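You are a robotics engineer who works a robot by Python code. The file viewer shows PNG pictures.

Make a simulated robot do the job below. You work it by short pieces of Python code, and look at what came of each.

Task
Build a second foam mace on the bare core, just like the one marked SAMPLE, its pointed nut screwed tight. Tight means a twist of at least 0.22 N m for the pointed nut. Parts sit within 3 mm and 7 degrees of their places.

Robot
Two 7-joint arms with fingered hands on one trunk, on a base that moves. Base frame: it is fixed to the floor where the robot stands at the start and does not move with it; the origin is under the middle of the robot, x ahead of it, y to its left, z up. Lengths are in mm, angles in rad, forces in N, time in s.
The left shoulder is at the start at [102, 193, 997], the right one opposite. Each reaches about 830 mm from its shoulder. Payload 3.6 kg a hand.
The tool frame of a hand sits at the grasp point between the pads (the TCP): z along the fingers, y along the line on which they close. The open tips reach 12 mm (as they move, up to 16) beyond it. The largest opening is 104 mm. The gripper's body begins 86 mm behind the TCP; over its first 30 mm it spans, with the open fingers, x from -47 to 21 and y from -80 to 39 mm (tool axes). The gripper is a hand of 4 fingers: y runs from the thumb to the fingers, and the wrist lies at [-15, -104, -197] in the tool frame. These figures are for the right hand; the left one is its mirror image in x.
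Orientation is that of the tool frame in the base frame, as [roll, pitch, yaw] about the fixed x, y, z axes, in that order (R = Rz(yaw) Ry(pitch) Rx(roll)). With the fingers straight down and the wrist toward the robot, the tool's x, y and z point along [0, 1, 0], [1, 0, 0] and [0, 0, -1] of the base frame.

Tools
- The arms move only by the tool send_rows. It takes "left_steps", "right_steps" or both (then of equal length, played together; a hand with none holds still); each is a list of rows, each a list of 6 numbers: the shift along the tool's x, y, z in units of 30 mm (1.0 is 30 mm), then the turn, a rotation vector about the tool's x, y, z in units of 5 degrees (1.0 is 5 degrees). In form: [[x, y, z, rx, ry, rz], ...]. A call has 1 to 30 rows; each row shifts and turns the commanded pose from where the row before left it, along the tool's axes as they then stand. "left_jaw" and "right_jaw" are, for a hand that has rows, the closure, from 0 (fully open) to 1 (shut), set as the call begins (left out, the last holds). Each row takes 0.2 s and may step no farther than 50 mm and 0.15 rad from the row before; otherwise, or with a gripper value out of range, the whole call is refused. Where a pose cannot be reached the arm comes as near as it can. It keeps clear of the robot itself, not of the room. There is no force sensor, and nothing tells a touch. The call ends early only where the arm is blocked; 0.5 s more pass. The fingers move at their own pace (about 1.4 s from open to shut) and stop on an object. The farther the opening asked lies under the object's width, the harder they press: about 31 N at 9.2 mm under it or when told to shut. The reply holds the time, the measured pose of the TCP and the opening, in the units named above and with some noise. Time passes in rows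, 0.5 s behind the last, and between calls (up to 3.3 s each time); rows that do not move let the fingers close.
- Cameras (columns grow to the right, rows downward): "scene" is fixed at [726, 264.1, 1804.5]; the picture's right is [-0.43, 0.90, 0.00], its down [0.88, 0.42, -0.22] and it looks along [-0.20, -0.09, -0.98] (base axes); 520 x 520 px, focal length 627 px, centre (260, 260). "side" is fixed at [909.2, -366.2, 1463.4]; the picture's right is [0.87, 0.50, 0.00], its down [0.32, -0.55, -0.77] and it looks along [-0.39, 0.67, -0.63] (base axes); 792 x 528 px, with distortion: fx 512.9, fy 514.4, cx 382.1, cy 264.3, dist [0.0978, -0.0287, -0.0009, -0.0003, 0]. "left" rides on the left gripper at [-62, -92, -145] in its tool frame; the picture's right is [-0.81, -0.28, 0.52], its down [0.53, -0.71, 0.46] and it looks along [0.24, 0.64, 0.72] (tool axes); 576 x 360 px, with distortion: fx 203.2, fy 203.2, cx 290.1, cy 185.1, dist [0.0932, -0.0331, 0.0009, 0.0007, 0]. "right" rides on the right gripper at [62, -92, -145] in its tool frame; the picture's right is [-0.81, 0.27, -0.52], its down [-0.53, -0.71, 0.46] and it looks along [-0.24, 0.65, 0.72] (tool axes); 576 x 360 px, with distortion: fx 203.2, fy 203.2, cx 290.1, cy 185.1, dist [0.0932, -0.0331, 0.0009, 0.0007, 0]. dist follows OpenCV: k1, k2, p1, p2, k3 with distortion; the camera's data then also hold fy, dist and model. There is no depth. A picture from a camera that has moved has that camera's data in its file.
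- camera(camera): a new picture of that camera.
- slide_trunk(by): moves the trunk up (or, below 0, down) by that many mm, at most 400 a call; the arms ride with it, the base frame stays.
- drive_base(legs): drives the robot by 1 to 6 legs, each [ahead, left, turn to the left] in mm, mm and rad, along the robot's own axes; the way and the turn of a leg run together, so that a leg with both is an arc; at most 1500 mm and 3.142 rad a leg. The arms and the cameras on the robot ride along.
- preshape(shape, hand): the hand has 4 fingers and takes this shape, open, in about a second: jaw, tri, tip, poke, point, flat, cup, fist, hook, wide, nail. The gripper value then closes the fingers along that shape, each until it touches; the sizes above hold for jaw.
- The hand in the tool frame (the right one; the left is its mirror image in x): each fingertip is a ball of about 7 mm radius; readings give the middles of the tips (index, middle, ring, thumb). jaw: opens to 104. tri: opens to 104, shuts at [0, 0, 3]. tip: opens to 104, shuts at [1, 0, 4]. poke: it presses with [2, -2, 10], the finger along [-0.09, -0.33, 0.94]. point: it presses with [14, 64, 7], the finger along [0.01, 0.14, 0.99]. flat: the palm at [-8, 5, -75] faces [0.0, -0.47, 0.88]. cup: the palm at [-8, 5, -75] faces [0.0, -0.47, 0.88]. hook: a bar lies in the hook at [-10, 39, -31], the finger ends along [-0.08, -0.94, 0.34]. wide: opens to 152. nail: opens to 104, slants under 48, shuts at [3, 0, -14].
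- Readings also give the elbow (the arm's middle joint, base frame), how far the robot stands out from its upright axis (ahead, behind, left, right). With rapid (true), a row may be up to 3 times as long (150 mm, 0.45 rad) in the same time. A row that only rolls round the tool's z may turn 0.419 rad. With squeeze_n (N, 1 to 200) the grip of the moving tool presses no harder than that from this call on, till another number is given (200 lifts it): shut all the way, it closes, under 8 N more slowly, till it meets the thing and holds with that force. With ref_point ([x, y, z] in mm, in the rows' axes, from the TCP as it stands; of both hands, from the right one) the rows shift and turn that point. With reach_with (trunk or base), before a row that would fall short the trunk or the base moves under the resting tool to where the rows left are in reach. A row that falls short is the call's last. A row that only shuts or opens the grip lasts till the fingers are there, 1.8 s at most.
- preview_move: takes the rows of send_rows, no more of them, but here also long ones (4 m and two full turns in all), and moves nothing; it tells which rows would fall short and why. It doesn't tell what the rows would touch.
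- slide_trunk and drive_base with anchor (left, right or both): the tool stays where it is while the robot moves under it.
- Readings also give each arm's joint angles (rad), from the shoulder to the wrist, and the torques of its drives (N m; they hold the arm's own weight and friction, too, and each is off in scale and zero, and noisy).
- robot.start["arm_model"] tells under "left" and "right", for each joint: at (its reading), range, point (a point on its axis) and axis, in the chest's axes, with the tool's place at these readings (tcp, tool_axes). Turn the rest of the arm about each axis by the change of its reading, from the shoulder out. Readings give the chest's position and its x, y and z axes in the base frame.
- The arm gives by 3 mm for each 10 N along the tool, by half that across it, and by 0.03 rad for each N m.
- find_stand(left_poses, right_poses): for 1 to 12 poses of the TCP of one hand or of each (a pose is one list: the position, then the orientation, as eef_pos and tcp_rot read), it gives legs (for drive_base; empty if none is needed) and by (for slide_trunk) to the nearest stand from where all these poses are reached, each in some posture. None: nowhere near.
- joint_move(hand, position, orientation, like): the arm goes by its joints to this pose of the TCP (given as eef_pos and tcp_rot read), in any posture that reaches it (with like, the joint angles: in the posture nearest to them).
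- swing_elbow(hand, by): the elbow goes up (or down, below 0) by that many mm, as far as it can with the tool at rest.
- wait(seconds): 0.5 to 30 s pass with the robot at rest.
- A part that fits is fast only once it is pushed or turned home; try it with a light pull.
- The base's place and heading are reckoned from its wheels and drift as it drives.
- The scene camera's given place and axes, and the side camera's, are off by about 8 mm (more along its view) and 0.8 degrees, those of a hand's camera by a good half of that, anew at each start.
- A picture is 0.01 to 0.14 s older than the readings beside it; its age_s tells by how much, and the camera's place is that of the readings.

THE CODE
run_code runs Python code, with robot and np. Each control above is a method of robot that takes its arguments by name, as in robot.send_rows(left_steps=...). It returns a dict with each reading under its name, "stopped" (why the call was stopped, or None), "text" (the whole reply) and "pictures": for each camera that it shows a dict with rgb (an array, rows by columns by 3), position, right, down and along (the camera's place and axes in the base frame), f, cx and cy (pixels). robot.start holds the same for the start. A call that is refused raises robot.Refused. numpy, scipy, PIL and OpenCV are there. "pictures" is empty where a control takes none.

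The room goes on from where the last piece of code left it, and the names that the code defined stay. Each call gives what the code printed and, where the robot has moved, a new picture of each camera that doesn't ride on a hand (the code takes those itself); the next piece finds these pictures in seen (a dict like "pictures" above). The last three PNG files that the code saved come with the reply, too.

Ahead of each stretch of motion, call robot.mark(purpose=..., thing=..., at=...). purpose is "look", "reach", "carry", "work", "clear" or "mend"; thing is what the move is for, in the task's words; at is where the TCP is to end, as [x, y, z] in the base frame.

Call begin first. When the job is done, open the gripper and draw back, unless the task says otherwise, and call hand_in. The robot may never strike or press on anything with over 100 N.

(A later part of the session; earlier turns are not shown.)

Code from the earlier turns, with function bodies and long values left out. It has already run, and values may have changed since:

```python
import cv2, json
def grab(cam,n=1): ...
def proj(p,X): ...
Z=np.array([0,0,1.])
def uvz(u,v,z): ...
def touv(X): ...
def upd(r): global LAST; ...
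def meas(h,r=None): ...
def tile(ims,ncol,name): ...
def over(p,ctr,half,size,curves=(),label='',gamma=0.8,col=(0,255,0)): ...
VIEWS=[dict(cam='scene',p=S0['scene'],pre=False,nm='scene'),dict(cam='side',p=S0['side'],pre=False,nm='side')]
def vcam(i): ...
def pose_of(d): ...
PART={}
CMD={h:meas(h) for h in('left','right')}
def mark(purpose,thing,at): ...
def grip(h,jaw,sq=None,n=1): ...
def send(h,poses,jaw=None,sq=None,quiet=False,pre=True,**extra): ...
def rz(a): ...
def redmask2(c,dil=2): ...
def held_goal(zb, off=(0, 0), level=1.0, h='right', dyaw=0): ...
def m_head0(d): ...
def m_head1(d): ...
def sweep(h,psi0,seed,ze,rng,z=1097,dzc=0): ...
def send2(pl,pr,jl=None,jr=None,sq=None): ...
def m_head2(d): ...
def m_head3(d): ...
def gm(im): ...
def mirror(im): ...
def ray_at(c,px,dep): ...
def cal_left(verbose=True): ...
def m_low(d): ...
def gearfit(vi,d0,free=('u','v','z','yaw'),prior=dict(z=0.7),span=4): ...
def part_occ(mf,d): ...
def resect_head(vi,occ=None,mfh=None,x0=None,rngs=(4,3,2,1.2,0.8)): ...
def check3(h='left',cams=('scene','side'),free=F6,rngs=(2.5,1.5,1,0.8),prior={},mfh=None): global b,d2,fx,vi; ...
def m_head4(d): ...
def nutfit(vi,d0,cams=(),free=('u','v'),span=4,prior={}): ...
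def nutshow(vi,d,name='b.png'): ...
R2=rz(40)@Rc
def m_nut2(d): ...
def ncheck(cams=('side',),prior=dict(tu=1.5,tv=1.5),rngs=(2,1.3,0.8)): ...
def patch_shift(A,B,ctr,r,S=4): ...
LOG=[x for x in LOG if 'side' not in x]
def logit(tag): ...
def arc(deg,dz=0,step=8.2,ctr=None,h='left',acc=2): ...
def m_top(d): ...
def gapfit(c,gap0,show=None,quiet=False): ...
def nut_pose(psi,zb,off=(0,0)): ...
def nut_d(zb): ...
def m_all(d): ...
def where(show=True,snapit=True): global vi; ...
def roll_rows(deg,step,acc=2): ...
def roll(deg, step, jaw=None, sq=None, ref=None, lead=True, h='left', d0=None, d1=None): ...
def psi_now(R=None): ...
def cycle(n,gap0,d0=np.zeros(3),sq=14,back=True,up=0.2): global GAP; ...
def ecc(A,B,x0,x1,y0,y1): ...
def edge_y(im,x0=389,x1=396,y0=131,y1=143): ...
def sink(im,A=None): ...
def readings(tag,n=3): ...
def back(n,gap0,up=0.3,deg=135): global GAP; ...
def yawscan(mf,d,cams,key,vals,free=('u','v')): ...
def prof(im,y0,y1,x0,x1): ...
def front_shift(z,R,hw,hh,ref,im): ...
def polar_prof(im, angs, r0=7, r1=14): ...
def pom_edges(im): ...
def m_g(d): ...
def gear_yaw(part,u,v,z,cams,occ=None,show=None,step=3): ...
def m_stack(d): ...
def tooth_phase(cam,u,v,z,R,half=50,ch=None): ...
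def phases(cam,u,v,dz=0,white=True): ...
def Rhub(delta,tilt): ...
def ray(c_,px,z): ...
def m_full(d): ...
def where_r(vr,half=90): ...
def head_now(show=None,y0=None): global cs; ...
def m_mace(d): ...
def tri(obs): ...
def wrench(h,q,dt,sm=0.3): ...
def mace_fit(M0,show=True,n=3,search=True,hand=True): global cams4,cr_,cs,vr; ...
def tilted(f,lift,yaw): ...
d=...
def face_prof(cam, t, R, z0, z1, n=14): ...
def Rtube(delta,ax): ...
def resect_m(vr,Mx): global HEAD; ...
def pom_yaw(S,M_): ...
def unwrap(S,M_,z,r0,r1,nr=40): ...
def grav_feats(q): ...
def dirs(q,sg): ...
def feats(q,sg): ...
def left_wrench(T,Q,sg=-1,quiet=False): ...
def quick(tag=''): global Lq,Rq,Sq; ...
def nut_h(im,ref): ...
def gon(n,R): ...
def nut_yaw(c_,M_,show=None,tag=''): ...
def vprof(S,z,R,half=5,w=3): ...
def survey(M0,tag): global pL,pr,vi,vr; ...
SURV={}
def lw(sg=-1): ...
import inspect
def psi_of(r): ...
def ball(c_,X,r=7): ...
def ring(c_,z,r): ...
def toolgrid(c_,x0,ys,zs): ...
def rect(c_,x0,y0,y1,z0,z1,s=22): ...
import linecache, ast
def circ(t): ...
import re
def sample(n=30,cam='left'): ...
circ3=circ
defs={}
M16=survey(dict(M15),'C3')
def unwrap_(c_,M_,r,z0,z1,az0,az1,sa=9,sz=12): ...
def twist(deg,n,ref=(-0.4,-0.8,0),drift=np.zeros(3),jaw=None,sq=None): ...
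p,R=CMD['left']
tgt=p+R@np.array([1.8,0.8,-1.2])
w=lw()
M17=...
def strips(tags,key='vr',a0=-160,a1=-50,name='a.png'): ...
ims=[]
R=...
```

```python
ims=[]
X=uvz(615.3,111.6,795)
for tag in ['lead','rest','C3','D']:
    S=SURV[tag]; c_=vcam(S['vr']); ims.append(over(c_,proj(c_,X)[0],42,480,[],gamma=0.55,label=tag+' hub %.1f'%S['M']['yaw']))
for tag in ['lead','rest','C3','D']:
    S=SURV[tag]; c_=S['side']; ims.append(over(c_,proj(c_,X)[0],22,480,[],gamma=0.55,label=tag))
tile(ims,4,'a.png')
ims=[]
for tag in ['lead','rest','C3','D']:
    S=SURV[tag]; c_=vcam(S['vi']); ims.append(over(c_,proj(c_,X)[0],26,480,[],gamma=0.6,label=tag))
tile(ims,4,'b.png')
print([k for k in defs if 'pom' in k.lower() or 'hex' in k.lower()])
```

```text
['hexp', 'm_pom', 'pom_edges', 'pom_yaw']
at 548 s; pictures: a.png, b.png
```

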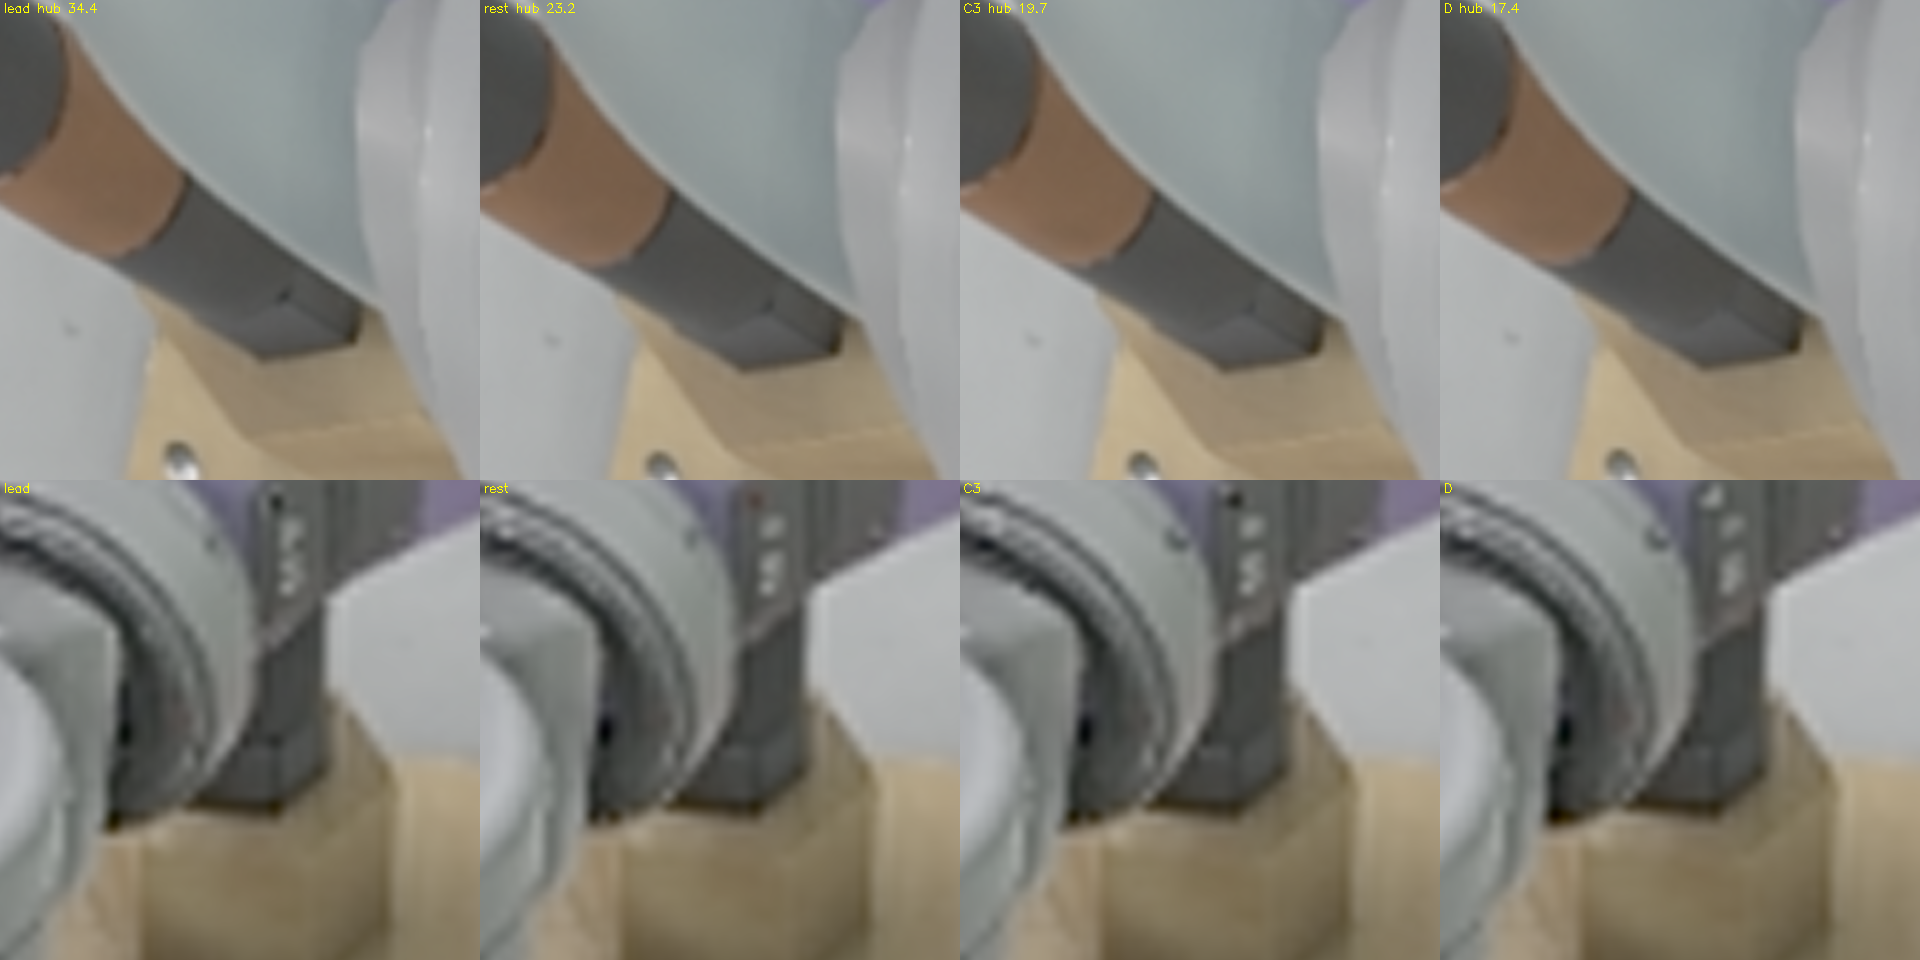

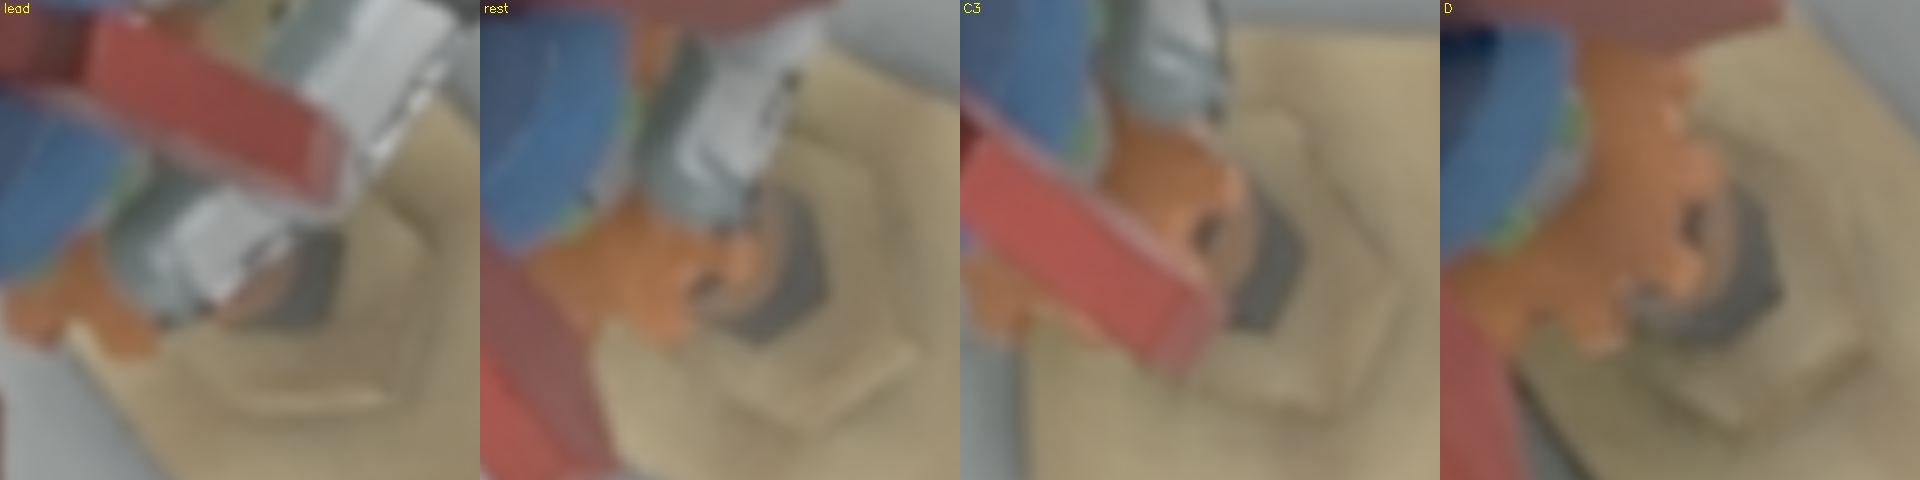

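```python
for k in ['brownA','blackA','grey','yellow','cap','white','green','hub']:
    print(k,{a:round(float(b),1) for a,b in PART[k][1].items() if not a.startswith('_') and np.isscalar(b)})
last=None
for i,v in enumerate(VIEWS[:112]):
    p=v['p']
    if 'tips' not in p: continue
    t=np.array(p['tips']); s='%s %s %s'%(v['cam'],p.get('shape'),t[[0,1,3]].round(0).tolist())
    if s!=last: print(i,touv(p['tcp'][0]).round(0),s,'gap %.1f'%(t[0,1]-t[3,1]))
    last=s
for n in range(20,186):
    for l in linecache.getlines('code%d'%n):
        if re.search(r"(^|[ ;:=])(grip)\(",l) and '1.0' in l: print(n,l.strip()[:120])
```

```text
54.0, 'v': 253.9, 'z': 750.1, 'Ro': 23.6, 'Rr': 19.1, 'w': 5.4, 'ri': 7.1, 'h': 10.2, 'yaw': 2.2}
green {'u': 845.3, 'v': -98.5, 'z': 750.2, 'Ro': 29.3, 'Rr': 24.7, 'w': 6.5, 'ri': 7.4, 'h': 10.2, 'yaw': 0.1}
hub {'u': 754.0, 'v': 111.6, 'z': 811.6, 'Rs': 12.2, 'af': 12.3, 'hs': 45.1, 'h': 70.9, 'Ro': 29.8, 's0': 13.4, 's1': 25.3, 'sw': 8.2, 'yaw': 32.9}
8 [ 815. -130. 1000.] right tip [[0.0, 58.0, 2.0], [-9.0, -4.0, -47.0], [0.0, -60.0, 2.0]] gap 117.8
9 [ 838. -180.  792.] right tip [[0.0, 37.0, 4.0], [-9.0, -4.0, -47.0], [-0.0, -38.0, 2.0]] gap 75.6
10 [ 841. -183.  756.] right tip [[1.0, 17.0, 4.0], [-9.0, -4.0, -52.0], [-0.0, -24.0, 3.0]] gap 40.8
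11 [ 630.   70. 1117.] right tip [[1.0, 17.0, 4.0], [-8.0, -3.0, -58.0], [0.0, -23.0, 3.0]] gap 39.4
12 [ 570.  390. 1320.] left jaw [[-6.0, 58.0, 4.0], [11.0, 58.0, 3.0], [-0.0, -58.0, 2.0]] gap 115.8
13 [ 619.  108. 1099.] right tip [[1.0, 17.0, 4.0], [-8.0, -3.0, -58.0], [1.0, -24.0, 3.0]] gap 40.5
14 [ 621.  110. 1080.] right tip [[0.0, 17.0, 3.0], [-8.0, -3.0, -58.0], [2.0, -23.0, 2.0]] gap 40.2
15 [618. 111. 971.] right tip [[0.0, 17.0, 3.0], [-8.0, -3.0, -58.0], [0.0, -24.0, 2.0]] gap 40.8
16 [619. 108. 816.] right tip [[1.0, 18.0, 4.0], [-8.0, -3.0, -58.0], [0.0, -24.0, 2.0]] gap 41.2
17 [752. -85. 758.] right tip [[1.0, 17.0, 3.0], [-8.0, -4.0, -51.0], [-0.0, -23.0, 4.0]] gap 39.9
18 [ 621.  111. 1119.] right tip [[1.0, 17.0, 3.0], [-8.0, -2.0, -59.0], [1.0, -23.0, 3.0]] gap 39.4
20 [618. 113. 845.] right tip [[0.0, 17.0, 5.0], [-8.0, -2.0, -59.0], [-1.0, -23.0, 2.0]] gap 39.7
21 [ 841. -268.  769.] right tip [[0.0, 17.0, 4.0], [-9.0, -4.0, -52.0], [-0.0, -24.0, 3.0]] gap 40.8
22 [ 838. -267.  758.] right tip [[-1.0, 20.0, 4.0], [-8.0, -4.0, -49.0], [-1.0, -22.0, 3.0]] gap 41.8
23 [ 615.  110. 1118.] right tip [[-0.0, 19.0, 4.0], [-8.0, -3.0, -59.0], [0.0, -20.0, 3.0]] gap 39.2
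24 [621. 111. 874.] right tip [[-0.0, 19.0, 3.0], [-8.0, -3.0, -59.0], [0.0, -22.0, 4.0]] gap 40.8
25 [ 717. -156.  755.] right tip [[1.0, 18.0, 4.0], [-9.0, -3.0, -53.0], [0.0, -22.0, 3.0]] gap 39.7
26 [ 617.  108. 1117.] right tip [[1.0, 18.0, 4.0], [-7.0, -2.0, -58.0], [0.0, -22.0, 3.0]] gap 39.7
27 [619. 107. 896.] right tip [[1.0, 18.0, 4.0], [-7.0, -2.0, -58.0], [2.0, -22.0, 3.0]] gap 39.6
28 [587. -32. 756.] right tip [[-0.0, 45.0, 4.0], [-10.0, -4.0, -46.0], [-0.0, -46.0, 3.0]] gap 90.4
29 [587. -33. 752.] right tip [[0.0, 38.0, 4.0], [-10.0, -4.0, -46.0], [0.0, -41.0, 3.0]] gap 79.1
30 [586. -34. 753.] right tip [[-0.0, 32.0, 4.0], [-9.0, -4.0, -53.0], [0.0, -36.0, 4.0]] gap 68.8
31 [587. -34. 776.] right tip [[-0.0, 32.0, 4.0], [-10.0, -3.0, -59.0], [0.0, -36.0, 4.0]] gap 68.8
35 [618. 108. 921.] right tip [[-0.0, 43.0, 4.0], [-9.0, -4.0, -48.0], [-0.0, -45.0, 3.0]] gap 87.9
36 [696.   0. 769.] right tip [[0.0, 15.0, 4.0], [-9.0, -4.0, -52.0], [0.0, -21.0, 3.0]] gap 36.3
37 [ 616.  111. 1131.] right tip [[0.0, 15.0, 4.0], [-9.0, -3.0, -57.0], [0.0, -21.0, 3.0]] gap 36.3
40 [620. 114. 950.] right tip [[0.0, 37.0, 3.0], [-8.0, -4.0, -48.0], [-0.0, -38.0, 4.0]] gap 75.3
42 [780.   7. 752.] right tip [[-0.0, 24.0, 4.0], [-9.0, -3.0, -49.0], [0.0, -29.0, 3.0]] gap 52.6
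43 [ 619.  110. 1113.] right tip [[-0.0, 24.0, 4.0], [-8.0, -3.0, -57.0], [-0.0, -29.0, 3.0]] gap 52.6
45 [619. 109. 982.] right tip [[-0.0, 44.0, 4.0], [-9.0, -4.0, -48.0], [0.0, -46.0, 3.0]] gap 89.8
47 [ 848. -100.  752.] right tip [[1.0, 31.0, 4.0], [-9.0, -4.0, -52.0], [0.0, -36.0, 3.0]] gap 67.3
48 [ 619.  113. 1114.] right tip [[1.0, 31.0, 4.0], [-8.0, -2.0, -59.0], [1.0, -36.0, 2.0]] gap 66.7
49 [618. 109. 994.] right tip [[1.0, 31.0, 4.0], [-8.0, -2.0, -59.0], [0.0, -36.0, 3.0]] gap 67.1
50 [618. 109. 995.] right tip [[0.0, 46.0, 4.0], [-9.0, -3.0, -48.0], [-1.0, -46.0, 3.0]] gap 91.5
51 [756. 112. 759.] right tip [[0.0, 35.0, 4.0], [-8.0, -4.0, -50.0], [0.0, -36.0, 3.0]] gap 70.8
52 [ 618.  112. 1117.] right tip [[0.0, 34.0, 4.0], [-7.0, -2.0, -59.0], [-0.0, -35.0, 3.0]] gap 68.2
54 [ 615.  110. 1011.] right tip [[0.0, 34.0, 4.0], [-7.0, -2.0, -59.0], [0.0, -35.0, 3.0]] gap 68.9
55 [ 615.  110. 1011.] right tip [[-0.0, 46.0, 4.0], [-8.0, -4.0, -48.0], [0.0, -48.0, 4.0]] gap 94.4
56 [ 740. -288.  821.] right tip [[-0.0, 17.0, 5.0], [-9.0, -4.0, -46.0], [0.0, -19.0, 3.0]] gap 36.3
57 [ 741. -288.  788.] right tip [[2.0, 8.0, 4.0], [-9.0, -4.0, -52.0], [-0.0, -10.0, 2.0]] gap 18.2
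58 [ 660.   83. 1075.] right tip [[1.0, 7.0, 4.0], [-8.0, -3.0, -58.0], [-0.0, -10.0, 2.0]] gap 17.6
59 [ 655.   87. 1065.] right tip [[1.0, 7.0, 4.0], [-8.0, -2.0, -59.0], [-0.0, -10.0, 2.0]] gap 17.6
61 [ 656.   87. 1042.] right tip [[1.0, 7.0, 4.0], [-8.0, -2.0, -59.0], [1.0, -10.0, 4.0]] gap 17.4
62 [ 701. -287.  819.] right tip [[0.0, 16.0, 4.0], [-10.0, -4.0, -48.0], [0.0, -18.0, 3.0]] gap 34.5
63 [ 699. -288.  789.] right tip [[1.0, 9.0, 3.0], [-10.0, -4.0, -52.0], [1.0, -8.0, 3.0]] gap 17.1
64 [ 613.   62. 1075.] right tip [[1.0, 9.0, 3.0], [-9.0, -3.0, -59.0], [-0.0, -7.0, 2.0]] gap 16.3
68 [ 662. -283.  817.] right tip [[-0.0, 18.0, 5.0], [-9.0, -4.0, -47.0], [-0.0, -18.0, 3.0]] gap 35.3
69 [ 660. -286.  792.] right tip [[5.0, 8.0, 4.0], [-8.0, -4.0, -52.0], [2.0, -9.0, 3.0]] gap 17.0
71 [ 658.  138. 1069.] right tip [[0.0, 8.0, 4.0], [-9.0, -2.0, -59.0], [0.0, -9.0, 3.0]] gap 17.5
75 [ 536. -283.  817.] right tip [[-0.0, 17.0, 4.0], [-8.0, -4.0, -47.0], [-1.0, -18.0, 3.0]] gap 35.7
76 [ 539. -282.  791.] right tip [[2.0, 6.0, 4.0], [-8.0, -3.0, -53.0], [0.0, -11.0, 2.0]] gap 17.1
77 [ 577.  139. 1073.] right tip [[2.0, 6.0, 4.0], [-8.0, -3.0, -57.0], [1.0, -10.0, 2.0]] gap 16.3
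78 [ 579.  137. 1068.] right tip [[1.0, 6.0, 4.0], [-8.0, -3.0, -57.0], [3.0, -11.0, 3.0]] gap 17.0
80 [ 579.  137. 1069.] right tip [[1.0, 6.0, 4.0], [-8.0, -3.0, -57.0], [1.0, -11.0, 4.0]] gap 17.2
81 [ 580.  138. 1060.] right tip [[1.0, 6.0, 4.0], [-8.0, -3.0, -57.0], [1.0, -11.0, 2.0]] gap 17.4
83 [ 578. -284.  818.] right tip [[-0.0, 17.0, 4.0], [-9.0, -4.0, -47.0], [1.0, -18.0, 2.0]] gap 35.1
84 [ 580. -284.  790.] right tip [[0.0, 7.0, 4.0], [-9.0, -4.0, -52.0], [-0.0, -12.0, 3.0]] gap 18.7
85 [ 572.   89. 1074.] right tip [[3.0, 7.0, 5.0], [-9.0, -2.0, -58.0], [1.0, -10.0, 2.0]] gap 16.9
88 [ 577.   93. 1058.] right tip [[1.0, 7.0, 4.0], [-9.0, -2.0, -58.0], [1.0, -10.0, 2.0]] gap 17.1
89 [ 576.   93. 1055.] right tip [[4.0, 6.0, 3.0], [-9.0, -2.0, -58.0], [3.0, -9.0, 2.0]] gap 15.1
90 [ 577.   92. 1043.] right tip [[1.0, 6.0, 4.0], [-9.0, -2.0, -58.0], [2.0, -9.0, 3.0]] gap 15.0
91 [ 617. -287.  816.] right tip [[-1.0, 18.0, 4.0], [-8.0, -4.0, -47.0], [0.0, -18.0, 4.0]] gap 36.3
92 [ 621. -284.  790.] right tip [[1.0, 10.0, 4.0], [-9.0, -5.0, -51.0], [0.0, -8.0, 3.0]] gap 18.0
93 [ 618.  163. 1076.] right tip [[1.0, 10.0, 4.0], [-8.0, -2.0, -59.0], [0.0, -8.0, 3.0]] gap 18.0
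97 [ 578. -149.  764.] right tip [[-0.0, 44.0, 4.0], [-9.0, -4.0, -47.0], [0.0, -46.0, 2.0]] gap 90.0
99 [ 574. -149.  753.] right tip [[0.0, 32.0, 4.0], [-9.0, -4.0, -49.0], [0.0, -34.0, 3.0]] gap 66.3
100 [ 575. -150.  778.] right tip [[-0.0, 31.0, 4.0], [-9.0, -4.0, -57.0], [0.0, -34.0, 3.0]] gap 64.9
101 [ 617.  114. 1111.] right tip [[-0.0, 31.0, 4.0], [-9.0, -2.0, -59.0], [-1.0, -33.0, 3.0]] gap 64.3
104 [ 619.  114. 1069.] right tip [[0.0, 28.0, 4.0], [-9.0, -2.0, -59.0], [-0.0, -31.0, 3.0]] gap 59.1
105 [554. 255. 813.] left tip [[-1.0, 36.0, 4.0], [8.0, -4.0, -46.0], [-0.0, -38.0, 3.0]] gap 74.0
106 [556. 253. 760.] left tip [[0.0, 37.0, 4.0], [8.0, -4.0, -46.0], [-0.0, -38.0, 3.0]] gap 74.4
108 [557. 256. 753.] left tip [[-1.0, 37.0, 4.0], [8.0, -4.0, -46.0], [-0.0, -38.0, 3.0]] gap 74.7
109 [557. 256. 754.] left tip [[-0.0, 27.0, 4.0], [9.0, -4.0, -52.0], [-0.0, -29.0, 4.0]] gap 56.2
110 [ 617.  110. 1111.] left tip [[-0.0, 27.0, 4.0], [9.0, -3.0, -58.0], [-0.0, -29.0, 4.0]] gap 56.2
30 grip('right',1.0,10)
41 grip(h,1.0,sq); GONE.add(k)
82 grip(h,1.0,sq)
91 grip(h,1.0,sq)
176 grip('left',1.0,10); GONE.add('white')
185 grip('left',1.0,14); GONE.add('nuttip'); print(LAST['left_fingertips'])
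at 548 s; pictures: none, as the robot has not moved
```

```python
p,R=CMD['left']; print(touv(p),psi_now())
mark('reach','pointed nut',uvz(617.0,112.6,1092.4))
c_now=p+R@np.array([-0.4,-0.8,0]); R2=rz(66)@R; want=uvz(617.2,112.6,1092.4); d=want-(c_now-R2@np.array([-0.4,-0.8,0]))
roll(66,14,ref=[-0.4,-0.8,0],lead=False,d1=d)
M18=survey(dict(M17),'E0'); strips(['C3','D','E0'],name='b.png'); w=lw(1)
```

```text
Traceback (most recent call last):
  File "code296", line 1, in <module>
    p,R=CMD['left']; print(touv(p),psi_now())
                                   ~~~~~~~^^
  File "code205", line 19, in psi_now
    return np.degrees(Rot.from_matrix(R@Rtool(0).T).as_rotvec()[2])
                                        ~~~~~^^^
  File "code6", line 9, in Rtool
    return rodr(Z,TH+np.radians(psi))@R0@rodr([0,1,0],np.radians(tilt))@rodr([1,0,0],np.radians(tx))
           ~~~~~~~~~~~~~~~~~~~~~~~~~~^~~
ValueError: matmul: Input operand 1 does not have enough dimensions (has 0, gufunc core with signature (n?,k),(k,m?)->(n?,m?) requires 1)
at 548 s; pictures: none, as the robot has not moved
```

```python
import dis,types
def globs_(co):
    s_={i_.argval for i_ in dis.get_instructions(co) if i_.opname=='LOAD_GLOBAL'}
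    for k_ in co.co_consts:
        if isinstance(k_,types.CodeType): s_|=globs_(k_)
    return s_
used_={}
for k_,f_ in list(globals().items()):
    if isinstance(f_,types.FunctionType) and f_.__code__.co_filename.startswith('code'):
        for g_ in globs_(f_.__code__): used_.setdefault(g_,[]).append(k_)
asg_={}
for n_ in range(0,297):
    L_=''.join(linecache.getlines('code%d'%n_))
    try: co_=compile(L_,'x','exec')
    except Exception: continue
    for i_ in dis.get_instructions(co_):
        if i_.opname in('STORE_NAME','STORE_GLOBAL'): asg_.setdefault(i_.argval,[]).append(n_)
for g_,ns_ in asg_.items():
    if g_ in used_ and max(ns_)>=272 and min(ns_)<272: print(g_,sorted(set(ns_))[:4],sorted(set(ns_))[-3:],used_[g_][:8])
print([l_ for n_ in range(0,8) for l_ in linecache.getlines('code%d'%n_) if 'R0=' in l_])
```

```text
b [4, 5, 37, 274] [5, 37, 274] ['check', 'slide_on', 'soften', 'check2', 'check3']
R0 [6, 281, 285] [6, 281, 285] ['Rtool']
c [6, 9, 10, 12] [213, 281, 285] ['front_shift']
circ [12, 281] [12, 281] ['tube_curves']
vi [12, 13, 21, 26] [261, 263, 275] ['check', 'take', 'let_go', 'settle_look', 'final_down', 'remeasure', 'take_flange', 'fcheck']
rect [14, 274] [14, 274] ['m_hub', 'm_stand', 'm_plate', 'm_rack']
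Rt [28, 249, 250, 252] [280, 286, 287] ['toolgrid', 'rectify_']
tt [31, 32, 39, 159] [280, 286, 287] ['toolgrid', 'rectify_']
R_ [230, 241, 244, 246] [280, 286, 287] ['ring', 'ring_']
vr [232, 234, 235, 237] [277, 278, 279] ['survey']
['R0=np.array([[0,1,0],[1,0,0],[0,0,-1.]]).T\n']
at 548 s; pictures: none, as the robot has not moved
```

```python
R0=np.array([[0,1,0],[1,0,0],[0,0,-1.]]).T
p,R=CMD['left']; print(touv(p),psi_now())
want=uvz(617.2,112.6,1092.4); mark('reach','pointed nut',want)
c_now=p+R@np.array([-0.4,-0.8,0]); R2=rz(66)@R; d=want-(c_now-R2@np.array([-0.4,-0.8,0]))
roll(66,14,ref=[-0.4,-0.8,0],lead=False,d1=d)
M18=survey(dict(M17),'E0'); strips(['C3','D','E0'],name='b.png'); w=lw(1)
```

```text
[ 618.4   113.67 1092.6 ] -103.0
left t=549.5 uvz [ 615.   112.1 1093.1] err [-2.2 -0.5  0.7] [-0.41  0.12  0.36] open 46.8 tips [-9.0, 30.8, 3.8] [0.1, -32.1, 2.4] 
   q [ 2.47  0.87 -1.7   2.26  1.5  -1.05  0.77] elbow [ 433.  455. 1284.] chest z 1200.1
   tq [9.59, -0.96, 6.39, -0.32, -0.46, 0.59, 0.08]
[435, 631, 679, 659, 490]
u=614.90(0.02) v=110.53(0.03) z=1062.54(0.02) tu=0.40(0.03) tv=-0.03(0.02) yaw=18.87(0.04) n [509, 752, 494] cost 0.92
pommel top [615.1 112.4 801.3]
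right tips r,z [(np.float64(30.6), np.float64(-113.1)), (np.float64(27.6), np.float64(-113.4))]
orange -9.5 (0.04) green 4.9 (0.16) white 13.5 (0.19)
resect [-0.8   0.36  0.59  0.64 -0.91 -1.52] score 284 of 517
true tcp [615.36 115.55 951.  ] cmd [615.76 114.27 951.27] meas [615.84 114.87 949.4 ] dR true-cmd [ 0.14  0.07 -0.04]
E0 corner at 22.8 (amp 0.005) best 24 [0.74, 0.73, 0.72, 0.72, 0.72, 0.72, 0.73, 0.73, 0.73, 0.74, 0.74, 0.74, 0.75, 0.74, 0.74] [-0.6 -0.7  0.2  0.2]
resect [ 2.25 -0.42 -2.44  0.81 -0.09  2.1 ] score 255 of 442
true tcp [ 613.8   110.5  1093.43] cmd [ 617.2  112.6 1092.4] meas [ 615.01  112.08 1093.1 ] dR true-cmd [-0.43  0.01  0.33]
nut bottom [ 614.9  110.4 1080.7] in tool [ 0.65  0.88 12.69] by reading [-1.32  0.88 12.37]
  tips [-9.0, 30.8, 3.8] [9.2, 30.4, 3.8] [0.1, -32.1, 2.4] force tool [ 0.  -1.  -0.7] Mz -0.154 +- 0.054 dt [-0.53  0.27  0.18  0.08 -0.16  0.01  0.13]
at 550 s; pictures: scene, side, a.png, b.png
```

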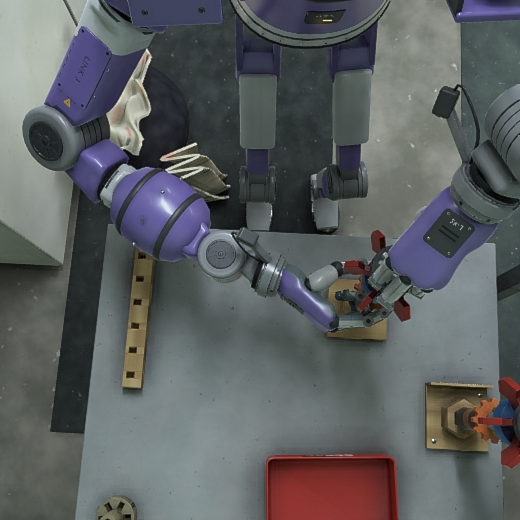

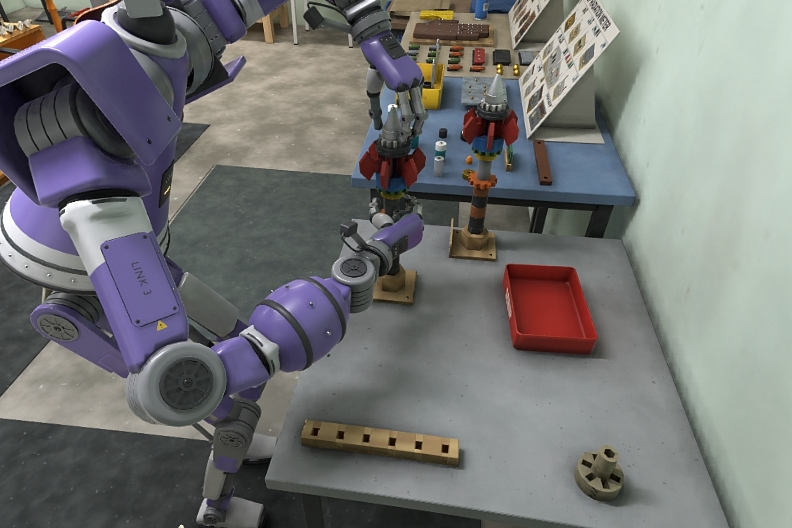

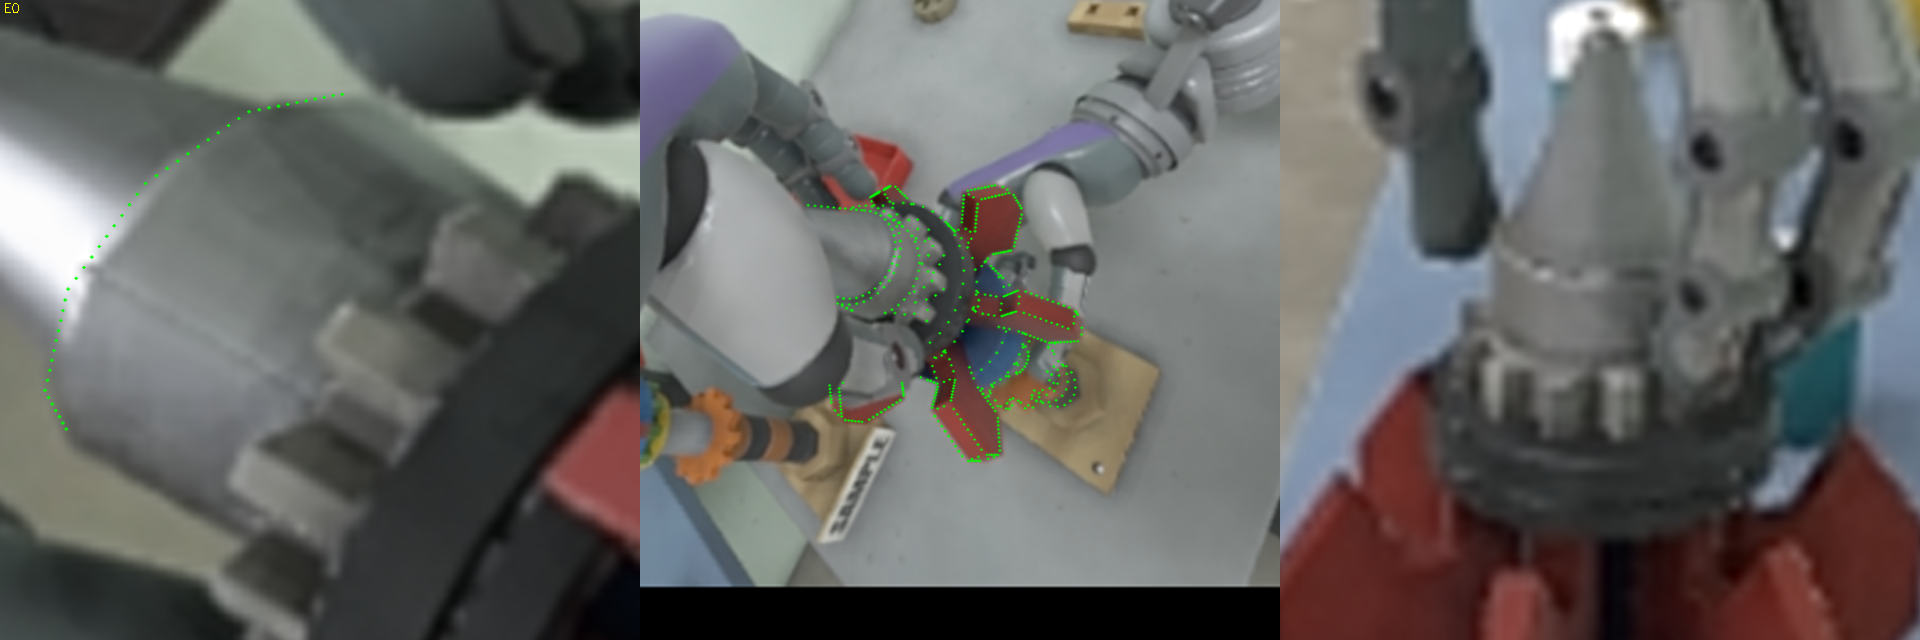

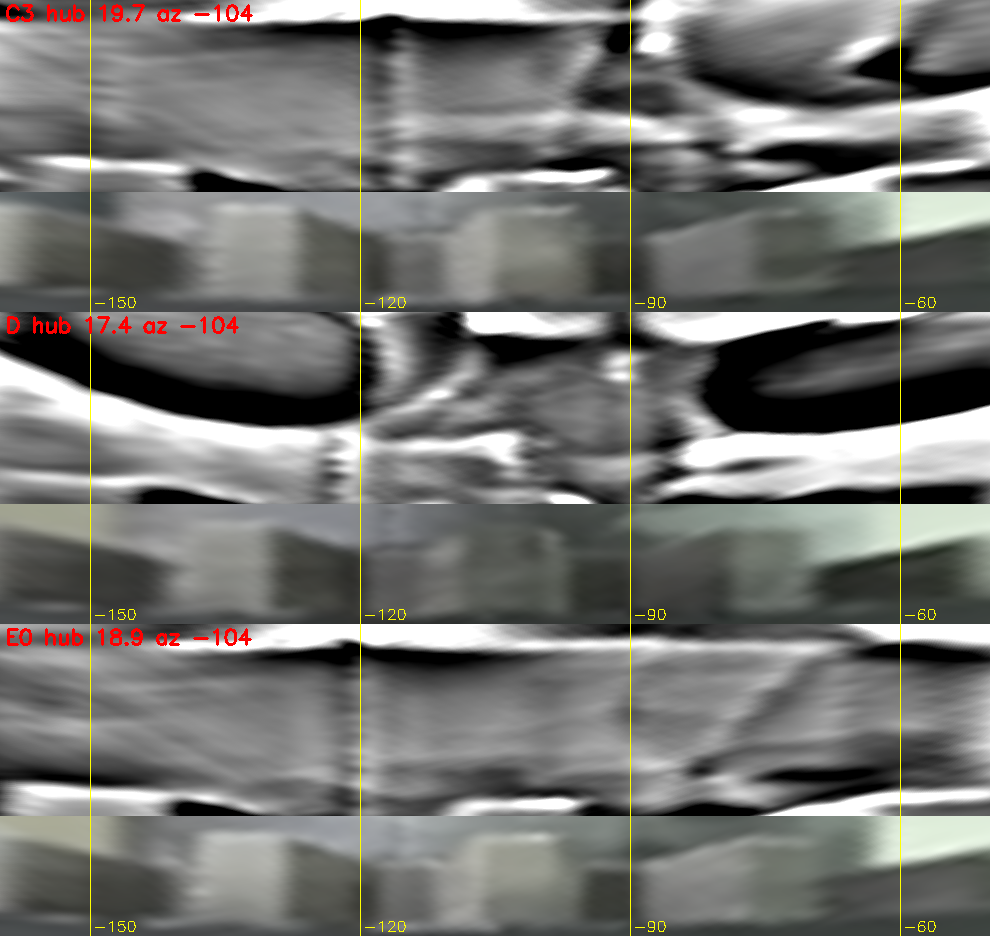

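```python
def raw_(tag): return np.asarray(VIEWS[SURV[tag]['vr']]['p']['rgb'],np.float32)
def ana_(a_,b_,box,s_=4):
    x0,y0,x1,y1=box; A_=cv2.resize(a_[y0:y1,x0:x1].mean(2),None,fx=s_,fy=s_,interpolation=cv2.INTER_CUBIC); B_=cv2.resize(b_[y0:y1,x0:x1].mean(2),None,fx=s_,fy=s_,interpolation=cv2.INTER_CUBIC)
    f_=lambda x:(255*np.clip(x/255,0,1)**0.6)
    return np.dstack([f_(A_),f_(B_),f_(B_)]).astype(np.uint8)
box=(60,70,300,260)
tile([ana_(raw_('D'),raw_('E0'),box),ana_(raw_('C3'),raw_('E0'),box)],2,'a.png')
```

```text
at 550 s; pictures: a.png
```

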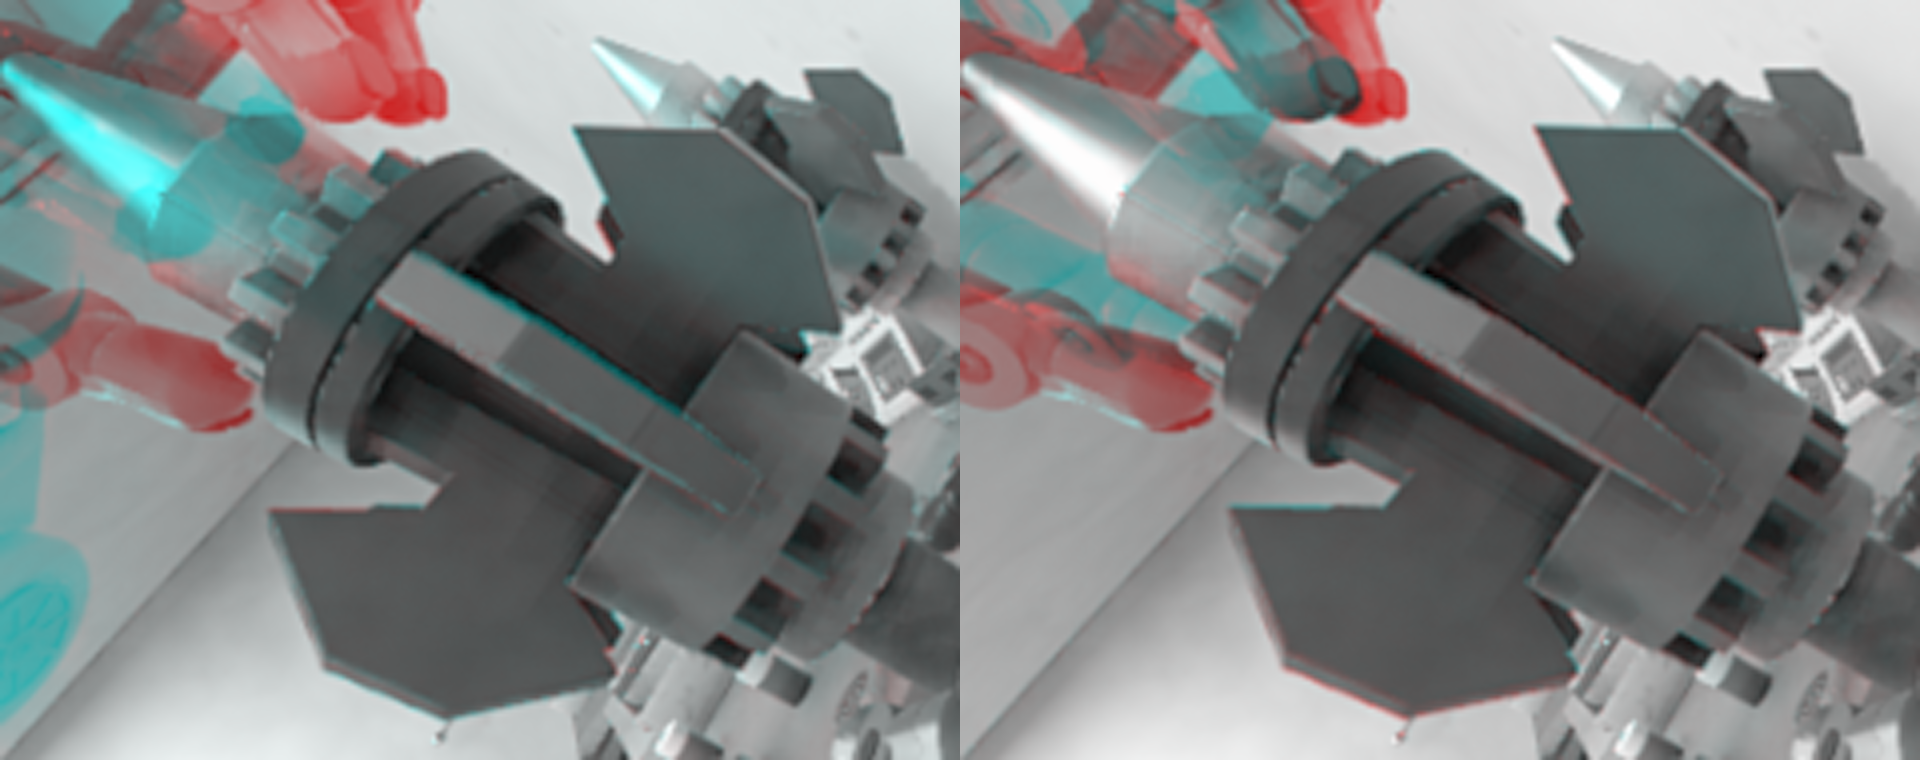

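```python
def rd_(tag):
    r_=LAST; t_r=r_['left_fingertips']; c_r,R_r=circ3(t_r)
    print('%s t %.1f'%(tag,r_['time_s']),touv(r_['left_eef_pos']).round(1),'lag %.2f'%(psi_now(meas('left')[1])-psi_now()),'R %.1f'%R_r,c_r.round(1),'op',r_['left_opening'],t_r[0],t_r[1],t_r[3])
    w_=left_wrench([r_['left_joint torques']],[r_['left_joint angles']]); return R_r,w_
p,R=CMD['left']; tgt=p+R@np.array([1.3,1.8,-0.7])
mark('work','pointed nut',tgt)
send('left',[(tgt,R),(tgt,R)],0.79,14); Rr,w=rd_('grip'); EP=[grab('right',1)]
if w[2]<6:
    for k in range(6):
        twist(-5,1); Rr,w=rd_('step %d'%(k+1)); EP.append(grab('right',1))
        if Rr<20.0 or w[2]>8 or w[5]>0.35: break
grip('left',0.54); rd_('open')
M19=survey(dict(M18),'E'); strips(['E0','E'],name='b.png')
c_=vcam(SURV['E0']['vr']); tile([over(q_,proj(c_,pose_of(M18)[0]+Z*28)[0],48,480,[],gamma=0.8,label=str(i_)) for i_,q_ in enumerate(EP)],4,'c.png')
```

```text
{"left joints allow a turn about the tool's z of": [3.491, -2.967]}
left t=550.5 uvz [ 616.9  113.5 1095.7] err [-2.5  0.9  2.6] [-0.6   0.05  0.3 ] open 25.7 tips [-8.9, 17.7, 3.8] [1.3, -20.5, 1.7] 
   q [ 2.47  0.87 -1.7   2.24  1.51 -1.05  0.75] elbow [ 433.  458. 1285.] chest z 1200.2
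grip t 550.5 [ 616.9  113.5 1095.7] lag 0.30 R 20.2 [ 0.4 -0.3] op 25.7 [-8.9, 17.7, 3.8] [10.0, 17.5, 2.8] [1.3, -20.5, 1.7]
force tool [ 0.5 -0.4 -7.3] Mz 0.074 +- 0.054 dt [-2.15 -0.65 -2.84  1.22  0.37 -0.43 -0.1 ]
left t=552.1 uvz [ 616.8  112.1 1093.2] err [-2.7 -0.4  0.1] [-0.47  0.24  0.25] open 47.3 tips [-9.2, 30.9, 4.1] [-1.3, -32.3, 2.9] 
   q [ 2.47  0.87 -1.7   2.25  1.5  -1.05  0.75] elbow [ 434.  456. 1284.] chest z 1200.1
open t 552.1 [ 616.8  112.1 1093.2] lag 0.25 R 32.4 [0.4 0. ] op 47.3 [-9.2, 30.9, 4.1] [9.7, 31.0, 3.2] [-1.3, -32.3, 2.9]
force tool [-0.1 -0.5 -0.4] Mz -0.013 +- 0.054 dt [ 0.12 -0.2  -0.28 -0.14 -0.05  0.01  0.01]
[417, 684, 686, 682, 408]
u=614.63(0.02) v=110.31(0.03) z=1062.65(0.02) tu=0.41(0.03) tv=-0.10(0.02) yaw=19.38(0.03) n [481, 767, 467] cost 0.88
pommel top [615.1 112.2 801.5]
right tips r,z [(np.float64(31.1), np.float64(-112.0)), (np.float64(27.6), np.float64(-113.4))]
orange -9.9 (0.04) green 6.1 (0.18) white -13.9 (0.20)
resect [-0.73  0.39  0.24  0.72 -1.42 -2.24] score 269 of 489
true tcp [615.05 115.42 951.17] cmd [615.76 114.27 951.27] meas [615.65 114.95 949.4 ] dR true-cmd [ 0.15  0.03 -0.02]
E corner at 28.3 (amp 0.004) best 2 [0.73, 0.74, 0.73, 0.72, 0.72, 0.72, 0.72, 0.72, 0.71, 0.73, 0.73, 0.73, 0.73, 0.73, 0.73] [ 0.5  0.1  0.9 -0.2]
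resect [ 1.68  0.97 -2.69  1.4  -0.77  1.8 ] score 256 of 427
true tcp [ 616.3   110.32 1093.5 ] cmd [ 619.42  112.55 1093.1 ] meas [ 616.75  112.11 1093.2 ] dR true-cmd [-0.53  0.11  0.18]
nut bottom [ 614.6  110.2 1080.9] in tool [-1.02 -1.33 12.64] by reading [-2.72 -0.59 12.37]
at 552 s; pictures: scene, side, a.png, b.png, c.png
```

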